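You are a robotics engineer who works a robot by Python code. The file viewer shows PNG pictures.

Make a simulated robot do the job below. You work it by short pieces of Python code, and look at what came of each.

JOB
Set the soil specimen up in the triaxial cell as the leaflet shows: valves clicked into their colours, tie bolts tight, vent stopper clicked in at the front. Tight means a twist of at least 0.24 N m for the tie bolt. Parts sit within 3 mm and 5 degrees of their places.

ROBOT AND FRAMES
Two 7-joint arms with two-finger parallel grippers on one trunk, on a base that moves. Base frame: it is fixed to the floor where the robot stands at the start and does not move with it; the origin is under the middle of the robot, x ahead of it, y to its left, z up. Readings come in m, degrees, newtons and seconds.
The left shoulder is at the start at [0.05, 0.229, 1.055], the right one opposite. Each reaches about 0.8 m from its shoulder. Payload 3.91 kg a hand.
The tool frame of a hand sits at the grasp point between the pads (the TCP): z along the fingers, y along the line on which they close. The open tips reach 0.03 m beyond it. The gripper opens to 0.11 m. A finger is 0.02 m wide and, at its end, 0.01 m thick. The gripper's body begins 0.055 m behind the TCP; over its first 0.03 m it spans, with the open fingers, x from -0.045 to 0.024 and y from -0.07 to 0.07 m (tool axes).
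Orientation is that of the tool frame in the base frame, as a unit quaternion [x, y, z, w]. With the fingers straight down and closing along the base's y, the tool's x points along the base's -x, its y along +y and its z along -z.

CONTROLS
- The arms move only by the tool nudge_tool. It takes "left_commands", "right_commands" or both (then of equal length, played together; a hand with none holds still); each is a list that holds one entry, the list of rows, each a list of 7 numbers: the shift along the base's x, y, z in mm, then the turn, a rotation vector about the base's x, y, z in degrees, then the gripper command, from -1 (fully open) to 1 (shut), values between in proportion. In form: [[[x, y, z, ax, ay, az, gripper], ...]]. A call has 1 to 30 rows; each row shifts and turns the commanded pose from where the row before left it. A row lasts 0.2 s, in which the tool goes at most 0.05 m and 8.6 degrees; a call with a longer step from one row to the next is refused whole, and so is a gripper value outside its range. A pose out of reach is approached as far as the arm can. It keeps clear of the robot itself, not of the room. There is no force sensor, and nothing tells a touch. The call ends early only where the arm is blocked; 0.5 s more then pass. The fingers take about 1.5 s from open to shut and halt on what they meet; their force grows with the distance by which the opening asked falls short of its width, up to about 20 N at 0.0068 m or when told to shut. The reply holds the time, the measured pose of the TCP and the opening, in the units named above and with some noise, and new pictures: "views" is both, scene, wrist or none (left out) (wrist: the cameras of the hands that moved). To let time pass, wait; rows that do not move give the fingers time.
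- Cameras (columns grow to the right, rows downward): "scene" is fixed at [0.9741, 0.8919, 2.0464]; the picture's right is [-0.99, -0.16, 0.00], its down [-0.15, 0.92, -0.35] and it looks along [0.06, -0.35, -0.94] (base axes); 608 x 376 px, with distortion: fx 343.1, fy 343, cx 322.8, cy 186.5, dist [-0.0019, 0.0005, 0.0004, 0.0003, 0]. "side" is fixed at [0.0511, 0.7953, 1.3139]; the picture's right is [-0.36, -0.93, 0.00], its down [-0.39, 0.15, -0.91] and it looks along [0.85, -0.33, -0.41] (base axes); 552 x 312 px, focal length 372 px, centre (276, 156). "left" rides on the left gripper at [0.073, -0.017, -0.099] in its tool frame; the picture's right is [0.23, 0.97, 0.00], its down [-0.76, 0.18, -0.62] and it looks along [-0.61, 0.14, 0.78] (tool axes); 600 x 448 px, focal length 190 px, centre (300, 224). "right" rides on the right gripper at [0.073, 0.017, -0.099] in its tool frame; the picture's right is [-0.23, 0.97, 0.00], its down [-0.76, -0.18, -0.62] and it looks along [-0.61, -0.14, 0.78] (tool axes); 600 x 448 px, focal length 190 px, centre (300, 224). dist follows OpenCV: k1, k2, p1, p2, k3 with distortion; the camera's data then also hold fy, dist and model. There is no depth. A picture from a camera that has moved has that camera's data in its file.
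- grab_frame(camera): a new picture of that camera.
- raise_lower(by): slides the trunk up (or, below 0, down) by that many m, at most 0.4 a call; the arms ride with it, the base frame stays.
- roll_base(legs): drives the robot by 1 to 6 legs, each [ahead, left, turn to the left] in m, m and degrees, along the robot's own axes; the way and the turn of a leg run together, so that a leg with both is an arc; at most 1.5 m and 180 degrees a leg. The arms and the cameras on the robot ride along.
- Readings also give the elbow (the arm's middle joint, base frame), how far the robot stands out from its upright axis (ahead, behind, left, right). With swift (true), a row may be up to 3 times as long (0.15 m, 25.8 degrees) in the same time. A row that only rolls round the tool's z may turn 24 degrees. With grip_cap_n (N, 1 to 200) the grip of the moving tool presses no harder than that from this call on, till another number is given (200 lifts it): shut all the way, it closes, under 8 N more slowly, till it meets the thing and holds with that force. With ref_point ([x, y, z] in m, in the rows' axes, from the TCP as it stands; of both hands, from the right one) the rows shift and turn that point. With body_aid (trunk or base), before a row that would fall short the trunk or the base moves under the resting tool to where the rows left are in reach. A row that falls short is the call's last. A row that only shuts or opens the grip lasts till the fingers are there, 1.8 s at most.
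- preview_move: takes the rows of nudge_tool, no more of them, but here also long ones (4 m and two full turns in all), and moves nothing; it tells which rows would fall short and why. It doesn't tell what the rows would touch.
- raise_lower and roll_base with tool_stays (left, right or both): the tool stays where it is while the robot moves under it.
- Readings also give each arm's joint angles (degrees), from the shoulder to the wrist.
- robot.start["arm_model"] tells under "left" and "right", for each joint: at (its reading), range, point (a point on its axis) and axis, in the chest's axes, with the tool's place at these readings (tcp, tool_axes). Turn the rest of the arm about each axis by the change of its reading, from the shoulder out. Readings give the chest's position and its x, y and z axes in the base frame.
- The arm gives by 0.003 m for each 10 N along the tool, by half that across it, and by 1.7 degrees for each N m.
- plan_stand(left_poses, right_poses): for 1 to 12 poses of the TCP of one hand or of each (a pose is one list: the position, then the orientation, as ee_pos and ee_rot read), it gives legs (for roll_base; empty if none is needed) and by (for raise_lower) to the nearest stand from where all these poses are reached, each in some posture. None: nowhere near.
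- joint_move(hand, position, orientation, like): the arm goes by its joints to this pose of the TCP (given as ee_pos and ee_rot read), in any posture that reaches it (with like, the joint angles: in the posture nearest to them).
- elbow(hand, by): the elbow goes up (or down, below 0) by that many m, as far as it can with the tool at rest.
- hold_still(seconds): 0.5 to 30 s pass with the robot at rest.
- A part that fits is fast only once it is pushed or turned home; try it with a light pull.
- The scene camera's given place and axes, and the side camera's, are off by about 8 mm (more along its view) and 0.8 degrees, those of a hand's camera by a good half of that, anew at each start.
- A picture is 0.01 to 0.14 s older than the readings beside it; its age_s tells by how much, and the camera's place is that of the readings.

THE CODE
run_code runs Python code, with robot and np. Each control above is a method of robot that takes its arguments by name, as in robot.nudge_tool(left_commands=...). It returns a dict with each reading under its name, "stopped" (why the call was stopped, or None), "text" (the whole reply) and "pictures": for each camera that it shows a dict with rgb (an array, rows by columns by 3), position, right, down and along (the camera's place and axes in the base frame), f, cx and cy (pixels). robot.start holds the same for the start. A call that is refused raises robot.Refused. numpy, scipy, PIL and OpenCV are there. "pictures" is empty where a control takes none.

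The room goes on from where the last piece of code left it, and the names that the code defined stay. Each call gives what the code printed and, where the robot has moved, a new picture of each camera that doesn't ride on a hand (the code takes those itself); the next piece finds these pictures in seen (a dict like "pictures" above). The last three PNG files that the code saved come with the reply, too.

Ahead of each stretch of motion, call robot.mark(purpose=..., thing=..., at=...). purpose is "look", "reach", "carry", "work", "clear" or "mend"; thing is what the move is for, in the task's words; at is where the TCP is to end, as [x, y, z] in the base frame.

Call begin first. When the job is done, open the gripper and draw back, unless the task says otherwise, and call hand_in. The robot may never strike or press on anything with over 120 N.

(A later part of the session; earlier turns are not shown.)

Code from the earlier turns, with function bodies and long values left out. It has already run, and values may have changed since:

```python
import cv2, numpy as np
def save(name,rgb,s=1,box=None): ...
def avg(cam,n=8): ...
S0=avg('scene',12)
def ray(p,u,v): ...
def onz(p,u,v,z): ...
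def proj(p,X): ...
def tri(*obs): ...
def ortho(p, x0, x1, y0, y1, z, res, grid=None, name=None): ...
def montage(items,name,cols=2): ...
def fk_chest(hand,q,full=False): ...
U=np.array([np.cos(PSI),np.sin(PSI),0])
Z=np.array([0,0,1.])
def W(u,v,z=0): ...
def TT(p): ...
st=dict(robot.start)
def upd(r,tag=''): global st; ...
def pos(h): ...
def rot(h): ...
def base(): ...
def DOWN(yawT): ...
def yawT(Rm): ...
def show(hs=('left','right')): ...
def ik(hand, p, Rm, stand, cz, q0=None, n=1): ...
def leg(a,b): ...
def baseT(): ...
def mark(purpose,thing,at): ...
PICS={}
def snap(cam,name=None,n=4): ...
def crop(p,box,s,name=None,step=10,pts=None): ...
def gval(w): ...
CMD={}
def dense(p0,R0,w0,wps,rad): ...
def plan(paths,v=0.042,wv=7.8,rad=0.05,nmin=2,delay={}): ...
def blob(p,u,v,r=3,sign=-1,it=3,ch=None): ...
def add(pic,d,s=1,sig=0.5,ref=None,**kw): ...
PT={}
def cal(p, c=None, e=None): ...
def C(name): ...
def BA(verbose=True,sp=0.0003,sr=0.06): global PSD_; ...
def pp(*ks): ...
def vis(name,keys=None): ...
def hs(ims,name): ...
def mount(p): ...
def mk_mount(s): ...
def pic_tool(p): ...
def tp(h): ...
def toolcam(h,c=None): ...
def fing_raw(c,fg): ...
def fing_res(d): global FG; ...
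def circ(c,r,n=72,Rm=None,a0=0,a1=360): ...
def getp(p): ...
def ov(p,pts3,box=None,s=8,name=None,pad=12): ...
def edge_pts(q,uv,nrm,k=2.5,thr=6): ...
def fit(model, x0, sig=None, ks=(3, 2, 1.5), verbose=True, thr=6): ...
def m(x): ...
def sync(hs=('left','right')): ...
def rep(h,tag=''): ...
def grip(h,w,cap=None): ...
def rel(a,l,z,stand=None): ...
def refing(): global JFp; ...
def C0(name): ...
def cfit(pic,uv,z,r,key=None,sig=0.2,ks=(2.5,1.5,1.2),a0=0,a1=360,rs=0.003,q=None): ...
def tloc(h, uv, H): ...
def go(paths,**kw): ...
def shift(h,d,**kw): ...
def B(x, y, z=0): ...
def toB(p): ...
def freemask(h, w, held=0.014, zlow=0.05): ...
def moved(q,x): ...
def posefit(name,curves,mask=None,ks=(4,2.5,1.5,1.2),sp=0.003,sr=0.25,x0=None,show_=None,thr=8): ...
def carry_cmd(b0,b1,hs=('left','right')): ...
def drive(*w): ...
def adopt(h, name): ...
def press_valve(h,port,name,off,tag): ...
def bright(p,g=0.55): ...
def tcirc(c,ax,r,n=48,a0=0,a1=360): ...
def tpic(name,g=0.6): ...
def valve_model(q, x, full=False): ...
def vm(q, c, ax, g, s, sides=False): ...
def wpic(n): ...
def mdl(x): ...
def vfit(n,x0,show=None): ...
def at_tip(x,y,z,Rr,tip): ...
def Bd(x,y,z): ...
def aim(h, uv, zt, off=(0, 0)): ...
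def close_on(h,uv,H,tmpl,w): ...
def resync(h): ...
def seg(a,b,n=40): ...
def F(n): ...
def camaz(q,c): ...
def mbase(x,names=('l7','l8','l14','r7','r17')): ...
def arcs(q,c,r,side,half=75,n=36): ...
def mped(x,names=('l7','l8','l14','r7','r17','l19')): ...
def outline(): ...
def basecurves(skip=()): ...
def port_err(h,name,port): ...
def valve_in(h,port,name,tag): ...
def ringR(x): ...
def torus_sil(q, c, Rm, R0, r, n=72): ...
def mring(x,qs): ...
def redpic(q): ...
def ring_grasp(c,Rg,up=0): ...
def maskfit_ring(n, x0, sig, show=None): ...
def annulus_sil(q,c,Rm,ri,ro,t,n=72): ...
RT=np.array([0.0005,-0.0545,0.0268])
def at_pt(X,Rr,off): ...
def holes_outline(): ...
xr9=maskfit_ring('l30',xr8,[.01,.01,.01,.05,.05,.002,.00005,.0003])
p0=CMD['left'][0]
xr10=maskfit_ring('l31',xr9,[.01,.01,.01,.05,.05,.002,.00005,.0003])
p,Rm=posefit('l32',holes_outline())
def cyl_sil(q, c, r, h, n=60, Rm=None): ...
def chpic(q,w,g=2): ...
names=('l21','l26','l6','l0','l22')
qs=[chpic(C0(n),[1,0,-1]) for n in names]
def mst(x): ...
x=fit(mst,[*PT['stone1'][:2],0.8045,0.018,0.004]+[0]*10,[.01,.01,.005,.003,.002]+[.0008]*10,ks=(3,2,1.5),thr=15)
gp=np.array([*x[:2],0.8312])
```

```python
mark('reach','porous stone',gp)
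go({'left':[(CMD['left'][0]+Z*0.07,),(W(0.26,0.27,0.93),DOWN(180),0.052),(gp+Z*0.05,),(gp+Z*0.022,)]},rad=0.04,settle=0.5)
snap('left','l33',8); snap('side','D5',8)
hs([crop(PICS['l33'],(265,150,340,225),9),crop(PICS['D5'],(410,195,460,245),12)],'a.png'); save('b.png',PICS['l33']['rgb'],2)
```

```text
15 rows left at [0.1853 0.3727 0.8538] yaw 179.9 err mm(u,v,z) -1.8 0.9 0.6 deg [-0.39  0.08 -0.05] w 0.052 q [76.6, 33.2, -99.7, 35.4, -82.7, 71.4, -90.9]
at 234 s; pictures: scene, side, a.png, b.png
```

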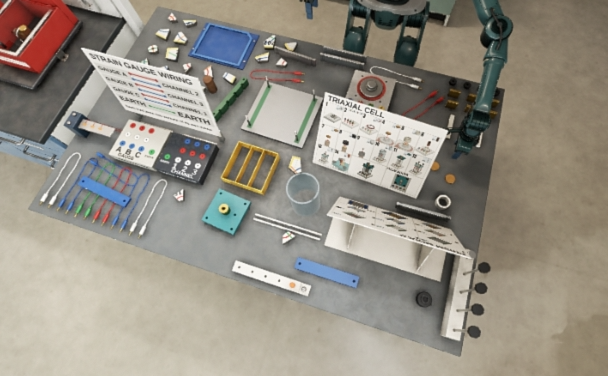

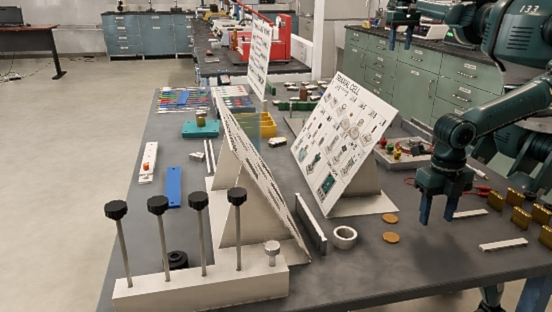

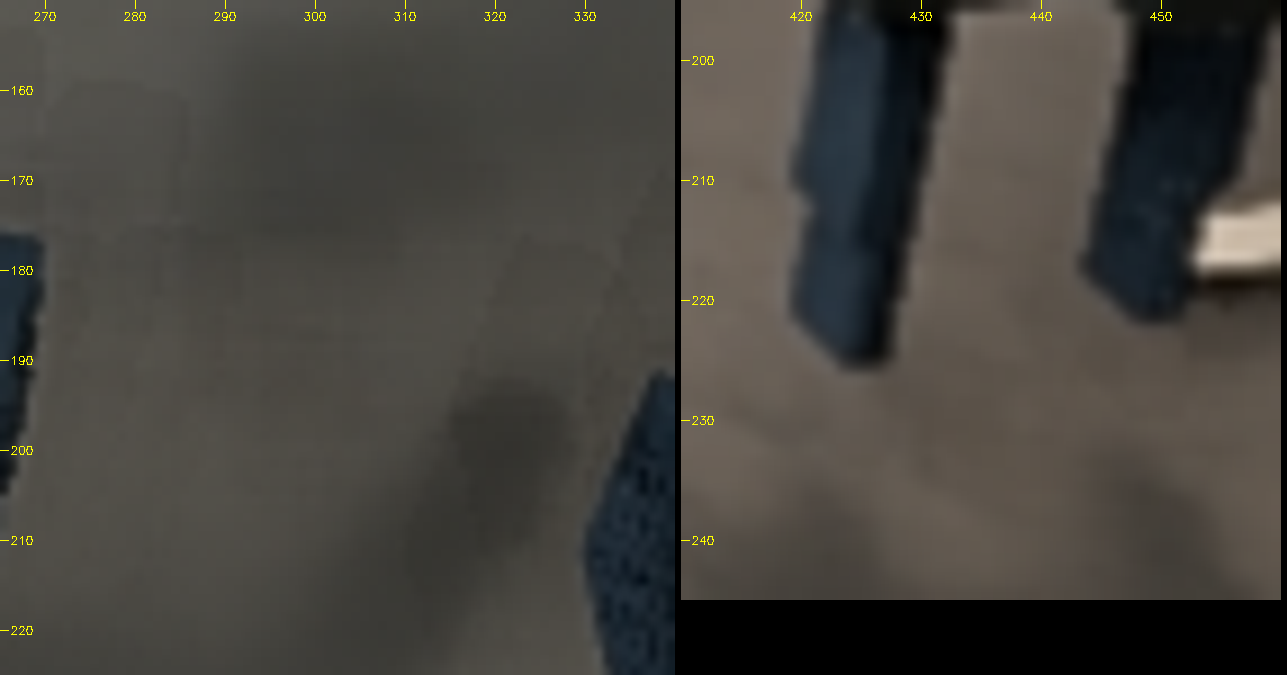

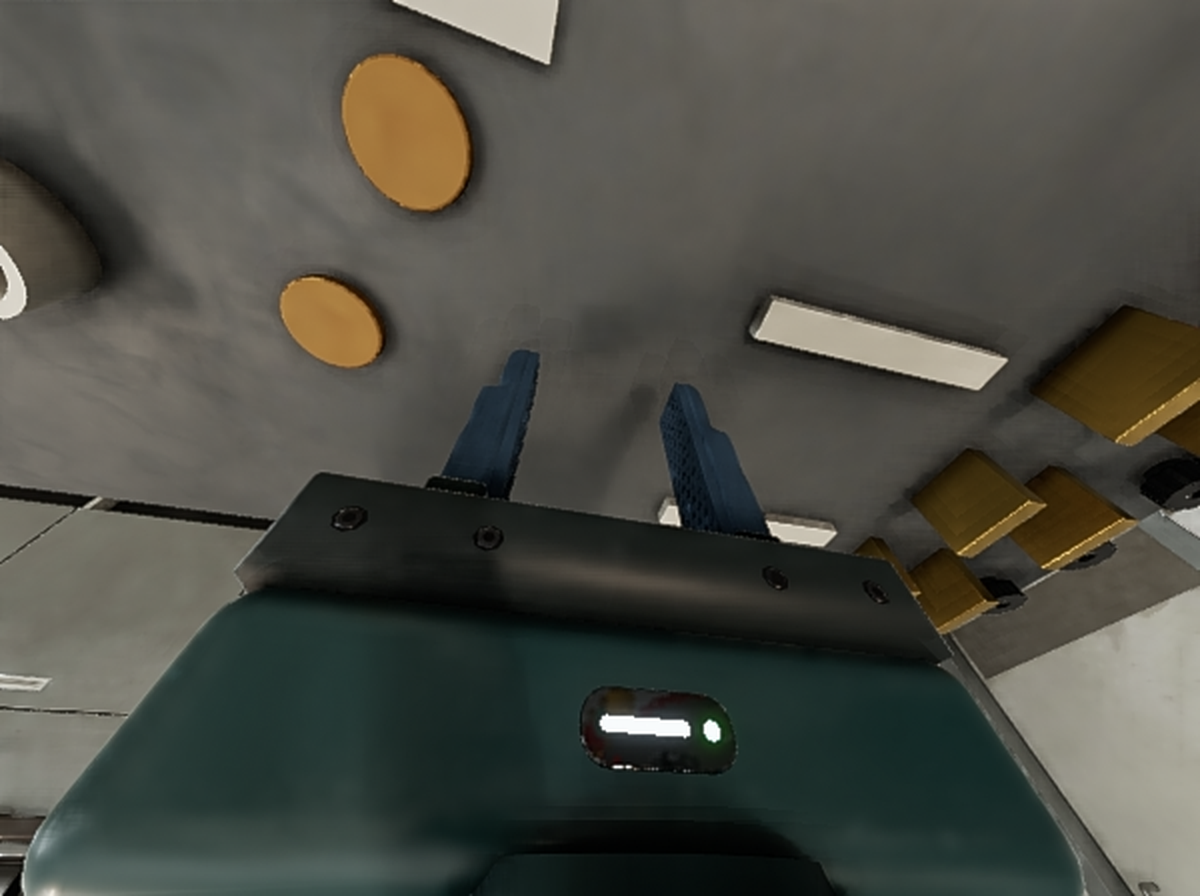

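```python
S5=snap('scene','S5',8)
q=C0('l33')
for k,uv in(('stoneA',(406/2,133/2)),('stoneB',(331/2,321/2)),('leaf foot corner',(549/2,64/2)),('foot edge',(392/2,0)),('foot edge2',(558/2,0))): print(k,TT(onz(q,*uv,0.804)))
qs=[chpic(q,[1,0,-1])]
for k,uv in(('A',(203,66.5)),('B',(165.5,160.5))):
    c=onz(q,*uv,0.804); x=fit(lambda x:[(qs[0],circ([x[0],x[1],0.804],x[2]))],[c[0],c[1],0.0185],ks=(4,2,1.5),thr=15); print(k,TT([*x[:2],0.804]),x[2]); PT['stone'+k]=np.array([*x[:2],0.804])
hs([crop(S0,(400,90,500,220),6),crop(S5,(400,90,500,220),6)],'a.png')
d=np.abs(S5['rgb'].astype(float)/S5['rgb'].mean()-S0['rgb'].astype(float)/S0['rgb'].mean()).max(2); save('b.png',np.clip(d*255,0,255).astype(np.uint8),2.5)
crop(PICS['D5'],(340,90,500,250),7,'c.png');
```

```text
stoneA [0.2478 0.4495 0.804 ]
stoneB [0.18   0.4835 0.804 ]
leaf foot corner [0.2726 0.4092 0.804 ]
foot edge [0.2749 0.4508 0.804 ]
foot edge2 [0.285  0.4086 0.804 ]
fit n [72] rms 0.50 sd [0.03 0.04 0.03]
A [0.2461 0.4489 0.804 ] 0.018685916305119784
fit n [72] rms 0.43 sd [0.05 0.05 0.04]
B [0.178  0.4833 0.804 ] 0.01871900029917912
at 234 s; pictures: a.png, b.png, c.png
```

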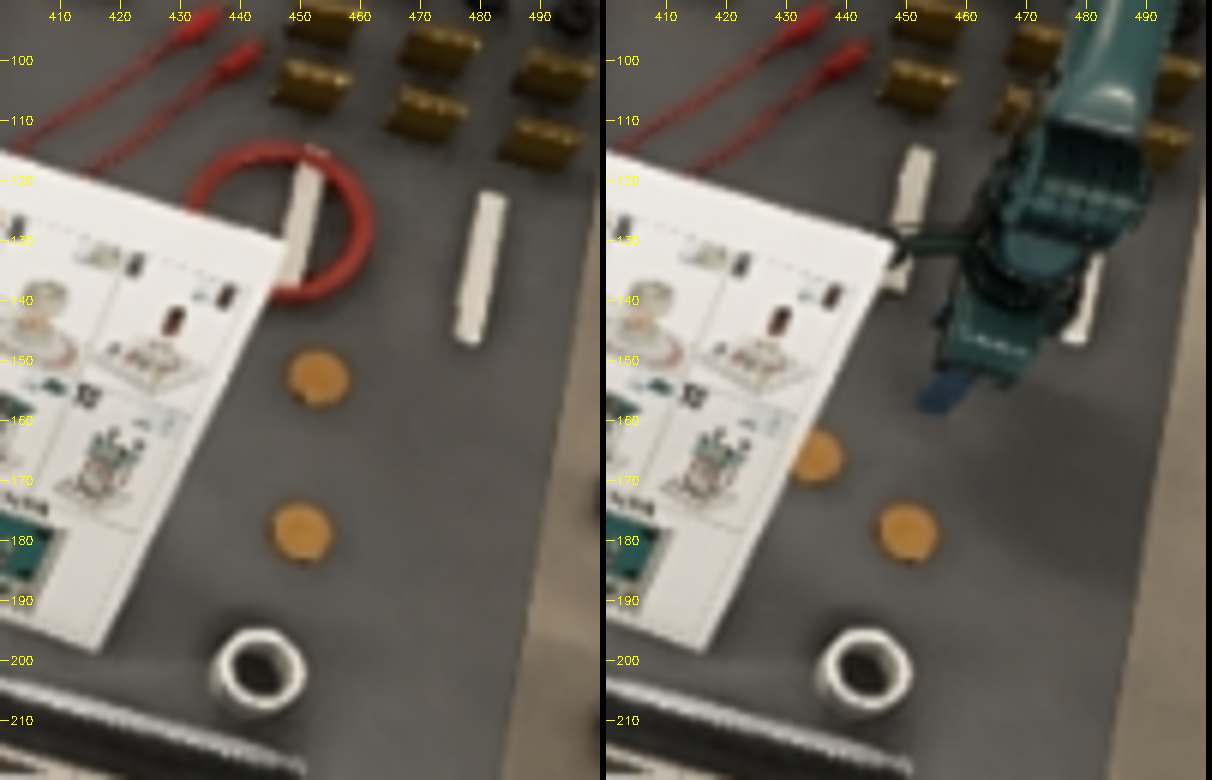

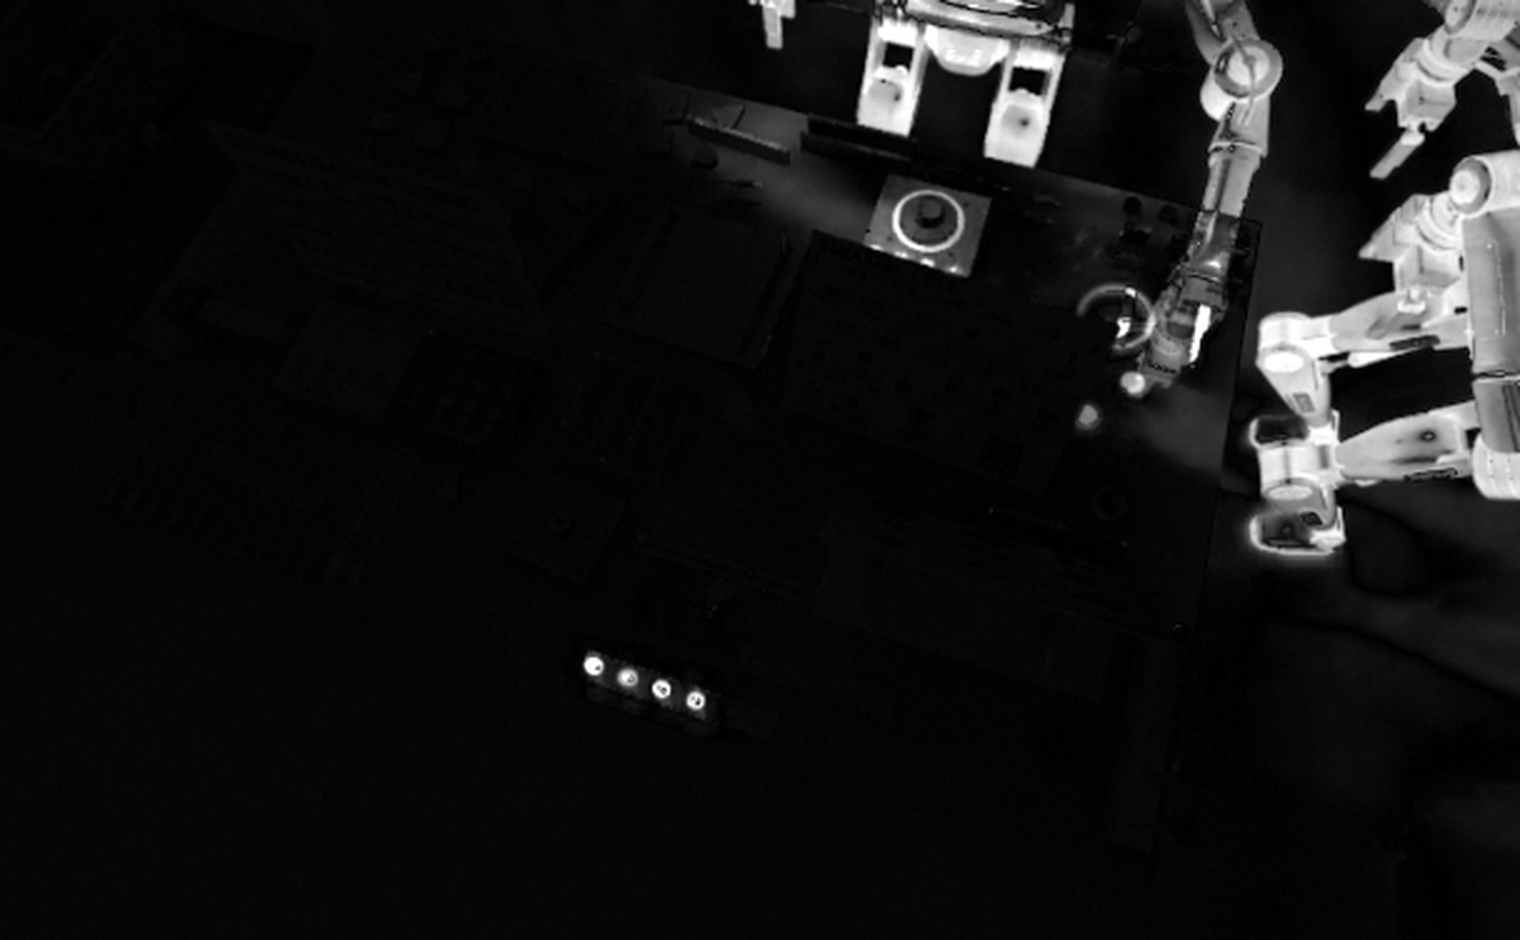

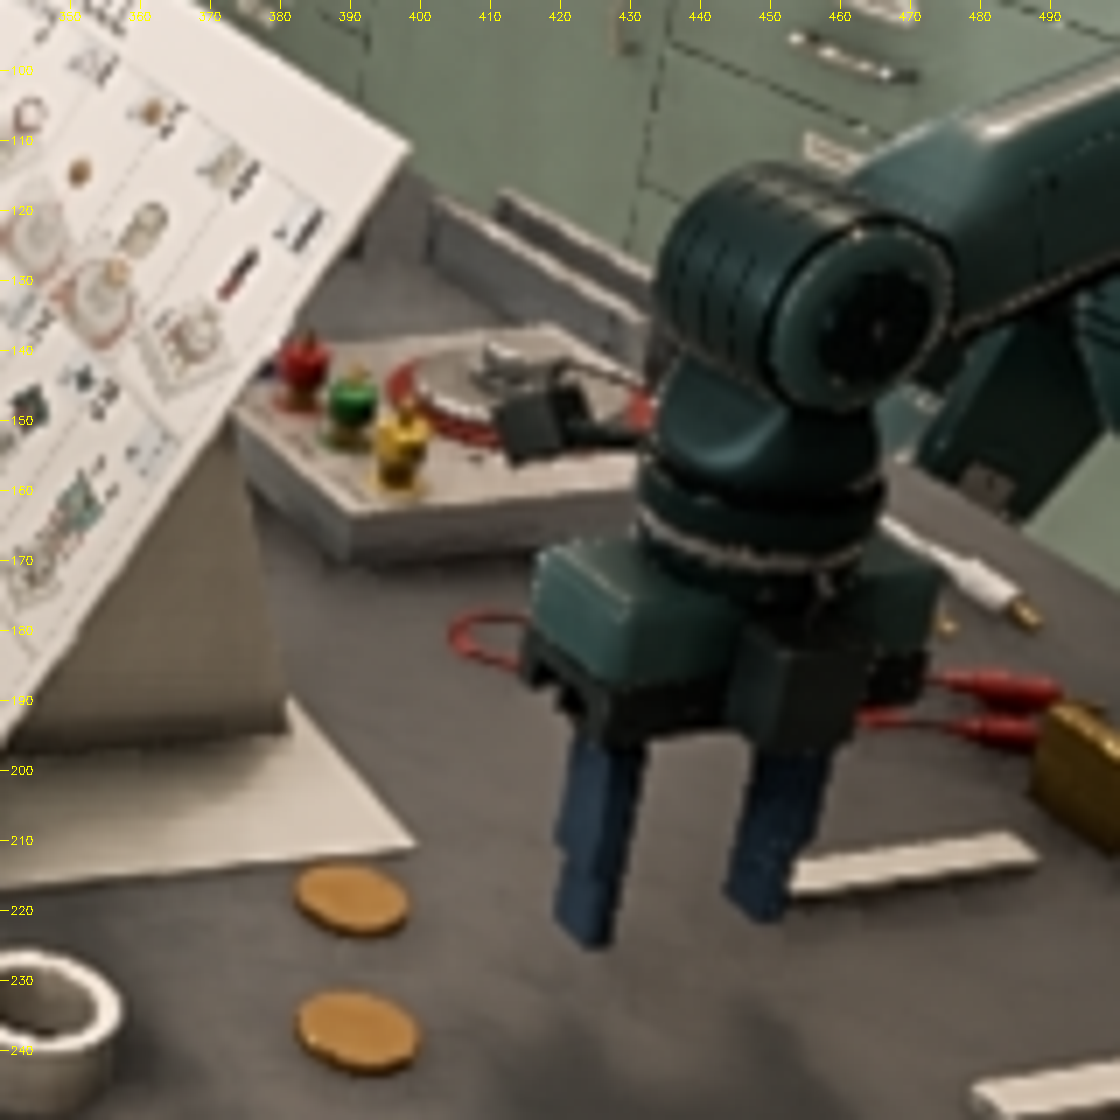

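```python
def onplane(q,uv,n,d):
    o,r=ray(q,*uv); return o+r*(d-o@n)/(r@n)
q=C('D0'); b=np.array([0.7212,1.3538])
for k,uv,u in(('pelvis front',(53,132),0.72),('near hip plate',(45,203),0.60),('near thigh top',(52,204),0.58),('near thigh mid',(75,225),0.58),('near thigh low',(92,257),0.58),('far thigh top',(76,167),0.86),('far thigh mid',(95,188),0.86),('far knee',(115,224),0.86)):
    X=TT(onplane(q,uv,U,W(u,0)@U)); print(k,'ahead %.3f z %.3f'%(b[1]-X[1],X[2]))
gB=np.array([*PT['stoneB'][:2],0.831])
for stand in((0.42,-0.2,80),(0.42,-0.2,72),(0.41,-0.18,80),(0.41,-0.18,75)):
    for cz in(1.205,1.15,1.10): print(stand,cz,ik('left',gB,DOWN(180),stand,cz))
```

```text
pelvis front ahead 0.054 z 0.916
near hip plate ahead 0.030 z 0.747
near thigh top ahead 0.055 z 0.753
near thigh mid ahead 0.099 z 0.676
near thigh low ahead 0.122 z 0.555
far thigh top ahead 0.047 z 0.735
far thigh mid ahead 0.092 z 0.646
far knee ahead 0.134 z 0.484
(0.42, -0.2, 80) 1.205 (array([ 73.,  16., -95.,   8., -82.,  70., -88.]), np.float64(5.4), np.float64(1.9), array([0.191, 0.185, 1.112]))
(0.42, -0.2, 80) 1.15 (array([ 79.,  21., -99.,  18., -81.,  76., -83.]), np.float64(0.0), np.float64(0.0), array([0.163, 0.191, 1.09 ]))
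(0.42, -0.2, 80) 1.1 (array([ 85.,  27., -99.,  29., -82.,  80., -77.]), np.float64(0.0), np.float64(0.0), array([0.133, 0.19 , 1.07 ]))
(0.42, -0.2, 72) 1.205 (array([ 74.,  37., -99.,  34., -81.,  68., -76.]), np.float64(0.0), np.float64(0.0), array([0.131, 0.207, 1.128]))
(0.42, -0.2, 72) 1.15 (array([  80.,   43., -100.,   44.,  -83.,   73.,  -71.]), np.float64(0.0), np.float64(0.0), array([0.105, 0.204, 1.105]))
(0.42, -0.2, 72) 1.1 (array([  86.,   46., -100.,   49.,  -84.,   78.,  -69.]), np.float64(0.0), np.float64(0.0), array([0.092, 0.201, 1.08 ]))
(0.41, -0.18, 80) 1.205 (array([ 74.,  24., -99.,  26., -82.,  70., -78.]), np.float64(0.0), np.float64(0.0), array([0.137, 0.203, 1.122]))
(0.41, -0.18, 80) 1.15 (array([  81.,   30., -100.,   39.,  -83.,   74.,  -71.]), np.float64(0.0), np.float64(0.0), array([0.105, 0.203, 1.101]))
(0.41, -0.18, 80) 1.1 (array([  86.,   33., -100.,   44.,  -84.,   79.,  -69.]), np.float64(0.0), np.float64(0.0), array([0.09 , 0.201, 1.077]))
(0.41, -0.18, 75) 1.205 (array([  75.,   36., -101.,   41.,  -83.,   68.,  -71.]), np.float64(0.0), np.float64(0.0), array([0.105, 0.214, 1.132]))
(0.41, -0.18, 75) 1.15 (array([  81.,   41., -101.,   49.,  -84.,   73.,  -67.]), np.float64(0.0), np.float64(0.0), array([0.083, 0.212, 1.107]))
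(0.41, -0.18, 75) 1.1 (array([  86.,   43., -100.,   54.,  -85.,   78.,  -65.]), np.float64(0.0), np.float64(0.0), array([0.071, 0.209, 1.081]))
at 234 s; pictures: none, as the robot has not moved
```

```python
mark('mend','porous stone',gB)
b0=base(); r=upd(robot.roll_base(legs=[leg(baseT(),(0.41,-0.185,75))],tool_stays='left'),'drive'); carry_cmd(b0,base(),('right',)); show(); print(r['text'][-100:])
resync('left'); rep('left')
snap('side','D6',4); print('stone B from side',TT(onz(C('D0'),*blob(chpic(PICS['D6'],[1,0,-1]),391,237,11,+1),0.803)))
go({'left':[(gB+Z*0.022,DOWN(150))]},v=0.03,settle=0.5)
snap('left','l34',8)
crop(PICS['l34'],(265,150,340,225),9,'a.png');
```

```text
t=238.3 base T [ 0.4075 -0.1847] hd 75.0 chest z 1.2089
left T [0.1843 0.3718 0.8538] yaw -180.0 zaxis(u,v) -0.1 -0.5 w 0.052 q [80.5, 55.8, -106.4, 83.7, -92.8, 65.5, -45.8] elb [0.0081 0.1649 1.1704]
right T [0.7283 0.0718 1.1318] yaw -17.4 zaxis(u,v) 0.1 -0.0 w 0.0498 q [106.7, 65.2, -84.1, 128.2, -71.2, 101.9, -22.2] elb [ 0.9436 -0.1287  1.2521]
755, 1.2089]
chest axes: [[0.3934, 0.9194, 0.0], [-0.9194, 0.3934, -0.0006], [-0.0005, 0.0002, 1.0]]
 left at [0.1833 0.3703 0.8541] yaw -179.9 err mm(u,v,z) 0.0 0.0 0.0 deg [-0.44  0.07  0.1 ] w 0.052 q [80.5, 55.8, -106.4, 83.7, -92.8, 65.5, -45.8]
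stone B from side [0.1762 0.4834 0.803 ]
6 rows left at [0.1794 0.4855 0.8525] yaw 150.2 err mm(u,v,z) 1.3 2.2 -0.5 deg [-0.29  0.06  0.15] w 0.052 q [76.3, 34.4, -100.0, 37.5, -82.7, 70.7, -102.1]
at 240 s; pictures: scene, side, a.png
```

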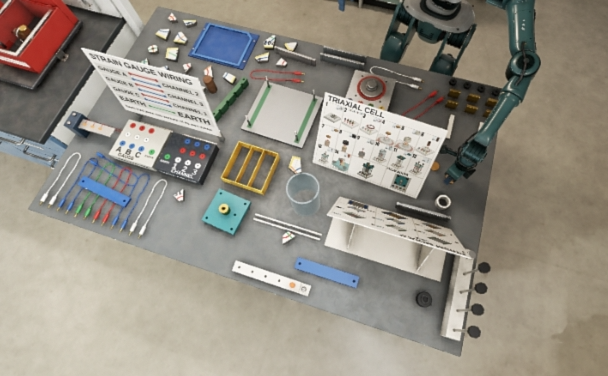

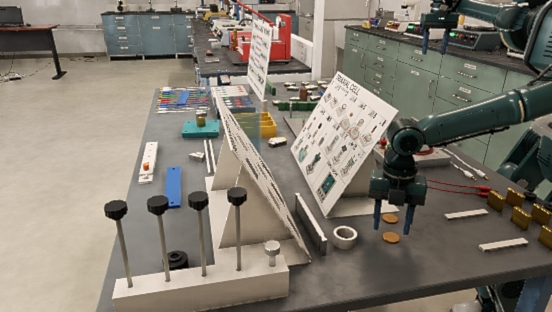

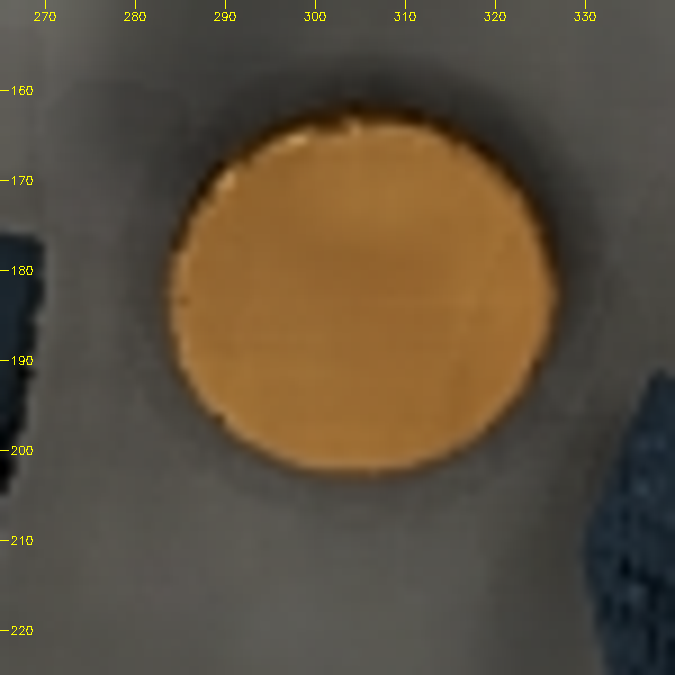

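```python
def disc_tool(n,uv,H,r,w=(1,0,-1),rs=0.002,a0=0,a1=360,ks=(4,2,1.5),Hs=1e-5,thr=12):
    h=PICS[n]['cam']; q=toolcam(h); q['rgb']=PICS[n]['rgb']; q2=chpic(q,w) if w is not None else q; c=onz(q,*uv,H)
    x=fit(lambda x:[(q2,tcirc(x[:3],[0,0,1],x[3],60,a0,a1))],[*c,r],[.01,.01,Hs,rs],ks=ks,thr=thr,verbose=False); print(n,'disc',(x*1e3).round(2)); return x
xs=disc_tool('l34',(305,183),0.0487,0.0186)
d=CMD['left'][1].apply([xs[0],xs[1],0]); p=CMD['left'][0]+d
mark('reach','porous stone',p-Z*0.022)
go({'left':[(p-Z*0.010,),(p-Z*0.0215,None,0.048)]},v=0.007,rad=0.003,settle=0.5)
snap('left','l35',8); snap('side','D7',8); print(st['chest axes'][2])
xs2=disc_tool('l35',(302,196),0.027,xs[3],rs=1e-5,Hs=0.01)
hs([crop(bright(PICS['l35'],0.7),(260,160,345,230),9),crop(PICS['D7'],(365,210,415,255),13)],'a.png')
```

```text
l34 disc [ 0.33  3.09 48.7  18.79]
5 rows left at [0.1774 0.4813 0.8317] yaw 150.1 err mm(u,v,z) 0.7 0.9 0.2 deg [-0.36  0.03  0.07] w 0.0481 q [74.0, 33.5, -99.8, 36.0, -82.6, 68.6, -102.9]
[0.0, 0.0, 1.0]
l35 disc [-1.51 -0.58 28.39 18.79]
at 243 s; pictures: scene, side, a.png
```

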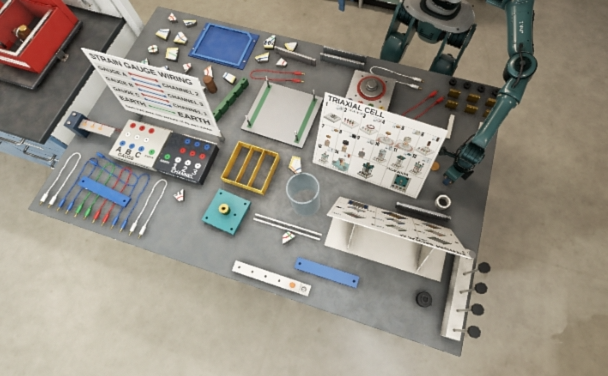

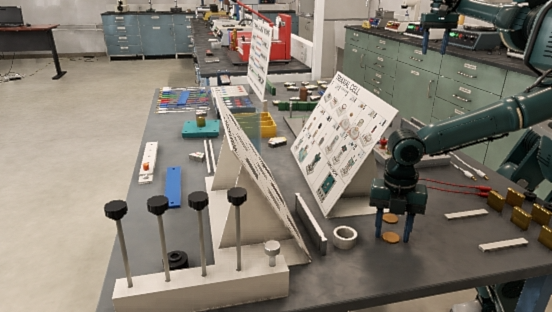

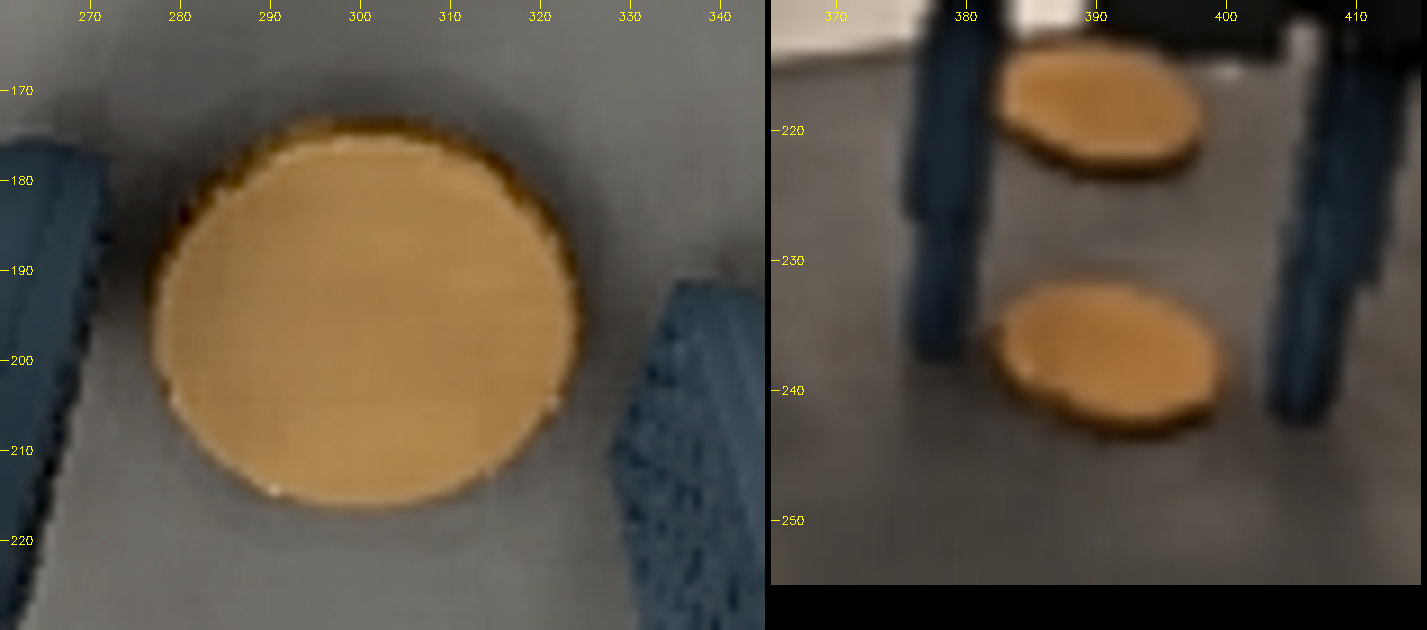

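```python
d=CMD['left'][1].apply([-0.001,-0.0006,0.0015])
go({'left':[(CMD['left'][0]+d,None,0.043)]}); print(st['chest axes'][2])
grip('left',0.0,cap=10)
snap('left','l36',6)
if 0.033<st['left_gripper_width']<0.040:
    mark('carry','porous stone',B(0,0,65))
    shift('left',Z*0.03,v=0.015)
    snap('left','l37',6); snap('side','D8',8)
    xs3=disc_tool('l37',(302,196),0.0265,0.0188,rs=1e-5,Hs=0.01)
    hs([crop(bright(PICS['l36'],0.7),(265,160,340,230),7),crop(bright(PICS['l37'],0.7),(265,160,340,230),7),crop(PICS['D8'],(370,205,420,250),11)],'a.png')
```

```text
2 rows left at [0.1779 0.4838 0.8307] yaw 150.1 err mm(u,v,z) 1.7 2.3 0.7 deg [-0.35  0.01  0.11] w 0.0429 q [73.8, 32.8, -99.6, 34.2, -82.3, 68.7, -103.9]
[0.0, 0.0, 1.0]
grip left at [0.1781 0.4837 0.8305] yaw 150.1 err mm(u,v,z) 1.9 2.2 0.5 deg [-0.36 -0.01  0.1 ] w 0.0364 q [73.8, 32.8, -99.5, 34.2, -82.3, 68.7, -103.9]
4 rows left at [0.1774 0.4826 0.8609] yaw 150.1 err mm(u,v,z) 1.2 1.1 0.9 deg [-0.37  0.08  0.15] w 0.0364 q [77.3, 36.2, -99.9, 41.0, -83.4, 71.2, -100.4]
l37 disc [ 2.32 -0.84 24.34 18.8 ]
at 245 s; pictures: scene, side, a.png
```

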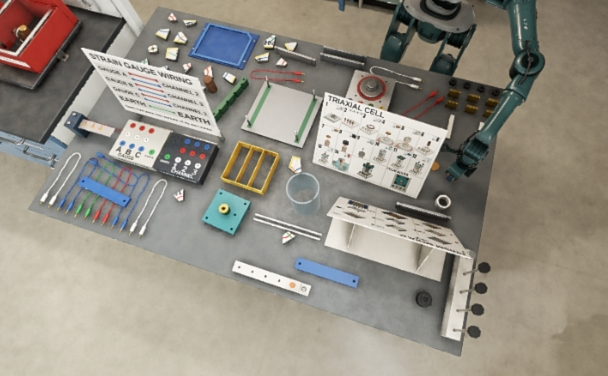

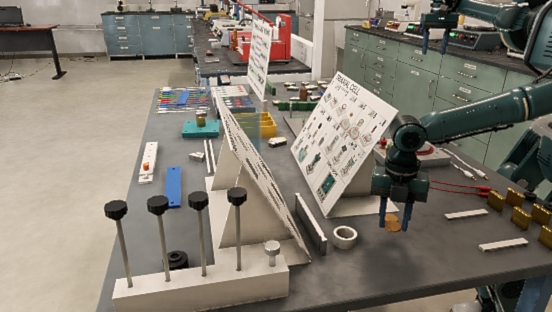

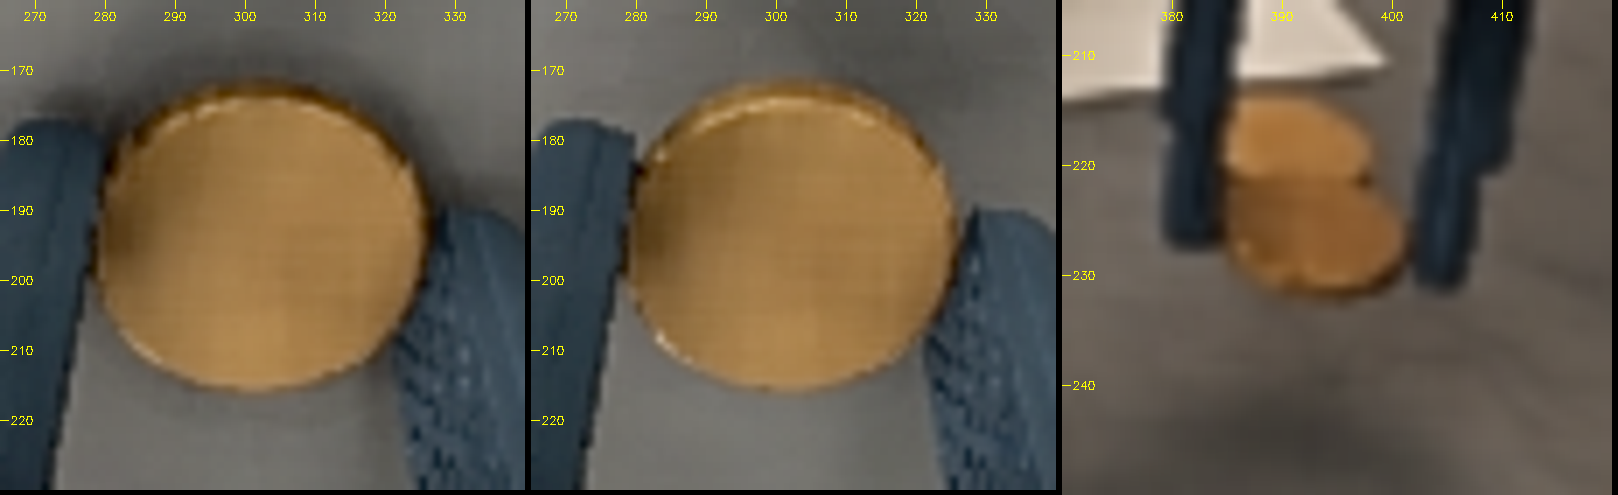

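```python
xs4=disc_tool('l36',(302,195),0.0267,0.0188)
ST=np.array([xs4[0],xs4[1],0.0267])
def mped2(x,names=('l30','l31','l32','l19','r22','l8','r7')):
    out=[]; c=lambda z:B(x[0]*1e3,x[1]*1e3,z*1e3)
    for n in names:
        q=F(n)
        out+=[arcs(q,c(x[3]),x[2],'far',70),arcs(q,c(x[4]),x[2],'near',60),arcs(q,c(x[6]),x[5],'near',50)]
    return out
x=fit(mped2,np.array([0,0,18.5,31.5,20,23.5,13.5])*1e-3,ks=(2,1.5,1.2),thr=4); print((x*1e3).round(2))
hs([ov(F(n),[P for q,P in mped2(x,(n,))],None,7) for n in('l31','r22')],'a.png')
fin=at_pt(B(0,0,33.5+4.5),DOWN(150),ST)
mark('carry','porous stone',fin)
go({'left':[(W(0.19,0.36,0.93),),(fin+Z*0.06,),(fin+Z*0.012,)]},rad=0.05,v=0.038,settle=0.5)
snap('left','l38',6); p,Rm=posefit('l38',holes_outline(),mask=freemask('left',0.037,0.021,0.033),show_='b.png'); print('stone top in base',toB(p+Rm.apply(ST)))
```

```text
l36 disc [ 0.68 -0.21 26.7  18.92]
fit n [36, 33, 32, 36, 36, 34, 34, 31, 34, 19, 24, 14, 23, 32, 35, 30, 31, 33, 34, 27, 29] rms 0.69 sd [0.03 0.02 0.06 0.09 0.11 0.07 0.14]
[ 0.02 -0.02 18.63 30.48 19.55 23.83 12.02]
17 rows left at [0.5734 0.1911 0.9042] yaw 150.0 err mm(u,v,z) 2.0 1.3 0.9 deg [-0.35 -0.07  0.03] w 0.0364 q [83.0, 2.8, -102.3, 85.3, -95.8, 76.8, -21.2]
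l38 TCP in base frame [ 1.43  0.18 78.11] tilt(u,v) -0.01 -0.39 yaw 150.08 | read [ 2.8  2.4 80.7] n 175 med px 0.09
stone top in base [ 2.1142 -0.1597 51.4098]
at 250 s; pictures: scene, side, a.png, b.png
```

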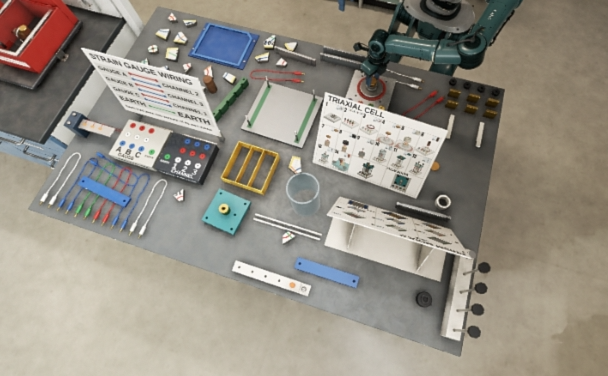

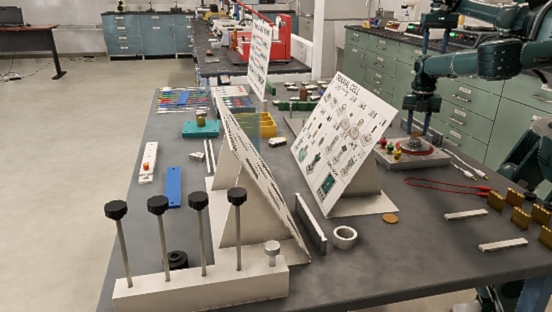

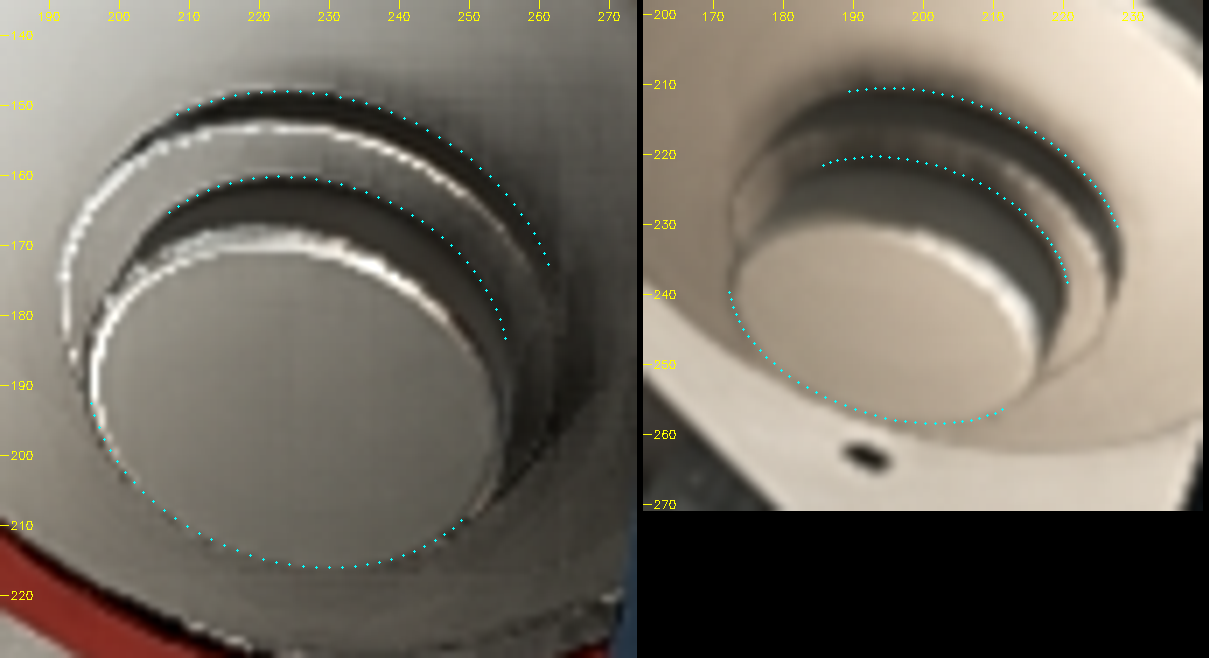

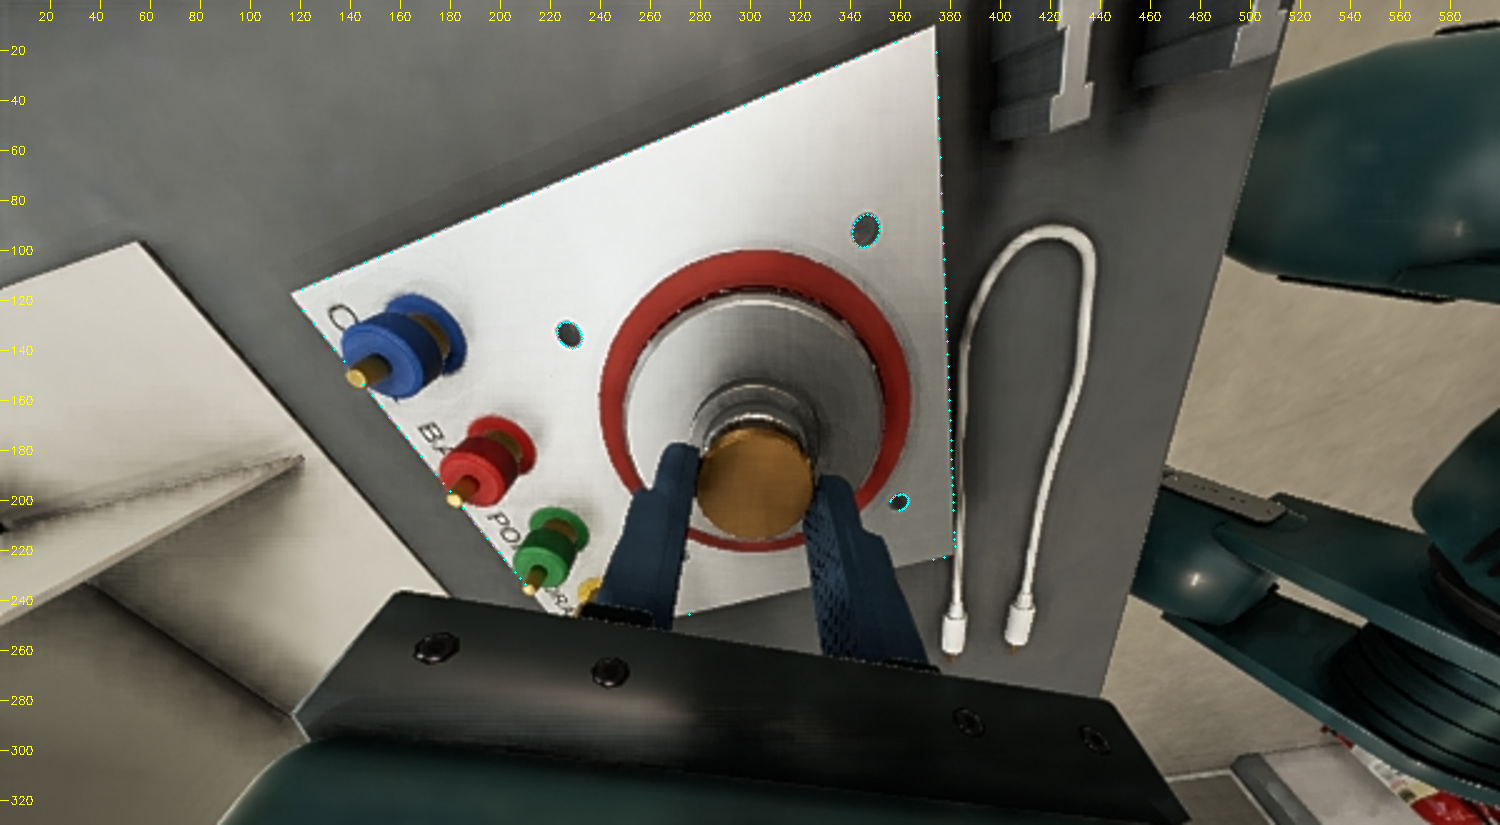

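```python
MK=freemask('left',0.037,0.021,0.033)
def where(h,name,off,curves=None,mask=None):
    snap(h,name,5); p,Rm=posefit(name,curves if curves is not None else holes_outline(),mask=mask); X=toB(p+Rm.apply(off)); print('  part at',X.round(2),'chest',st['chest axes'][2]); return X
shift('left',Bd(-2.1,0.16,-12),v=0.006,settle=0.5,quiet=True)
X=where('left','l39',ST,mask=MK)
go({'left':[(CMD['left'][0]+Bd(-X[0],-X[1],-0.7),),(CMD['left'][0]+Bd(-X[0],-X[1],35.8-X[2]),)]},v=0.002,rad=0.0003,settle=0.5,quiet=True)
X=where('left','l40',ST,mask=MK)
hs([ov(F(n),[circ(B(0,0,20),0.0188),circ(B(0,0,36.5),0.0188)],(265,150,340,225),8) for n in('l39','l40')],'a.png')
```

```text
l39 TCP in base frame [-0.07  0.89 65.47] tilt(u,v) -0.02 -0.43 yaw 150.05 | read [ 0.   4.5 68.4] n 172 med px 0.10
  part at [ 0.61  0.53 38.78] chest [0.0, 0.0, 1.0]
l40 TCP in base frame [-1.02  0.78 64.22] tilt(u,v) -0.02 -0.29 yaw 150.11 | read [ 1.2  3.5 66.4] n 171 med px 0.11
  part at [-0.34  0.49 37.53] chest [-0.0003, -0.0002, 1.0]
at 253 s; pictures: scene, side, a.png
```

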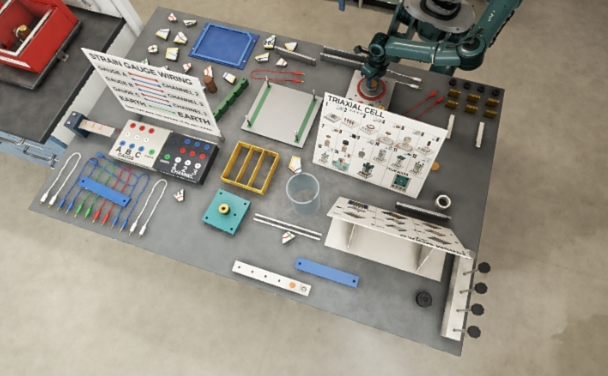

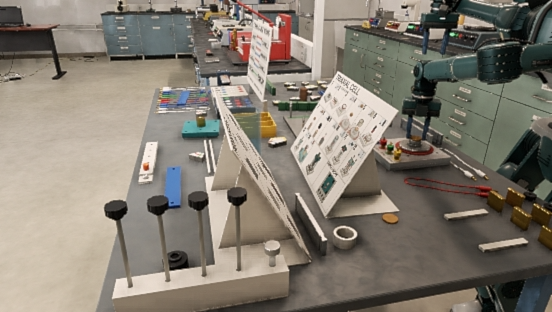

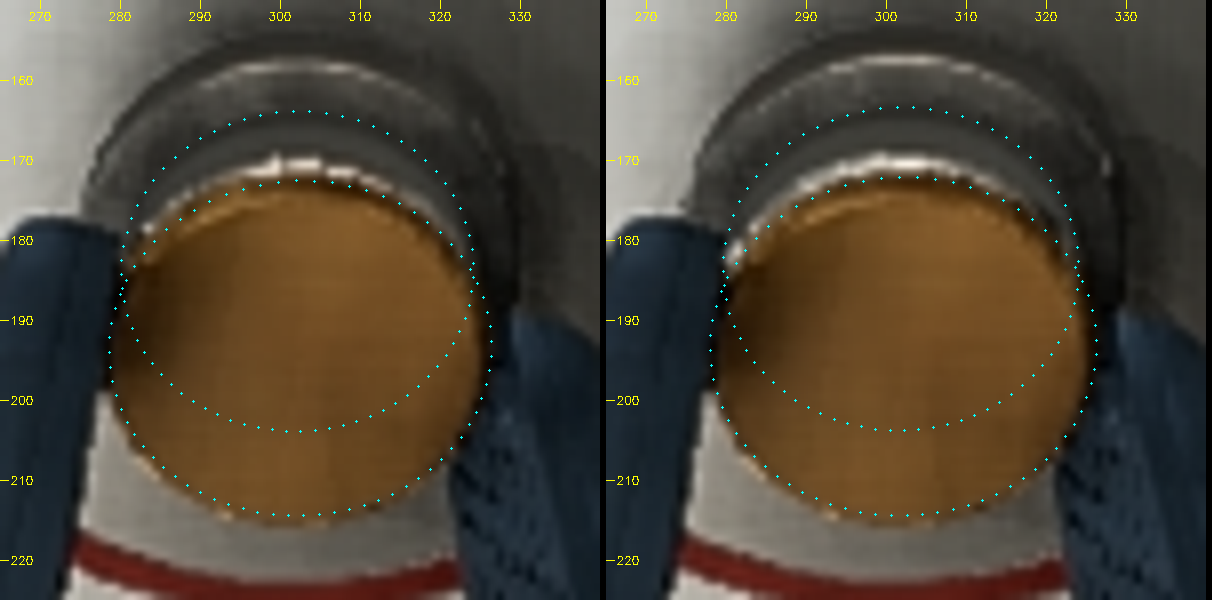

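```python
mark('clear','porous stone',rel(0.33,0.24,1.13))
grip('left',0.052)
snap('left','l41',6); posefit('l41',holes_outline(),mask=freemask('left',0.052,0.021,0.033))
q=chpic(F('l41'),[1,0,-1]); x=fit(lambda x:[(q,circ(B(x[0]*1e3,x[1]*1e3,37),x[2]))],[0,0,0.0188],thr=12); print('stone',x*1e3)
def rectify(q,TL,TR,BL,BR,w=1260,h=891):
    a,b=np.meshgrid(np.linspace(0,1,w),np.linspace(0,1,h)); P=(TL*(1-a[...,None])+TR*a[...,None])*(1-b[...,None])+(BL*(1-a[...,None])+BR*a[...,None])*b[...,None]
    uv=proj(q,P).astype(np.float32); return cv2.remap(q['rgb'],uv[...,0]-.5,uv[...,1]-.5,cv2.INTER_CUBIC)
LC=[PT[k] for k in('leafTL','leafTR','leafBL','leafBR')]
save('a.png',rectify(C('l1'),*LC)); save('b.png',rectify(C('S0'),*LC))
```

```text
grip left at [0.5715 0.1905 0.8883] yaw 150.2 err mm(u,v,z) 2.8 1.0 -0.0 deg [-0.19  0.06  0.17] w 0.0523 q [81.5, 2.8, -103.6, 84.7, -97.2, 75.4, -21.1]
l41 TCP in base frame [-0.57 -0.15 62.26] tilt(u,v) -0.13 -0.27 yaw 150.09 | read [ 0.8  1.8 64.8] n 155 med px 0.10
fit n [72] rms 0.85 sd [0.07 0.07 0.05]
stone [-0.526   0.5223 18.9435]
at 253 s; pictures: scene, side, a.png, b.png
```

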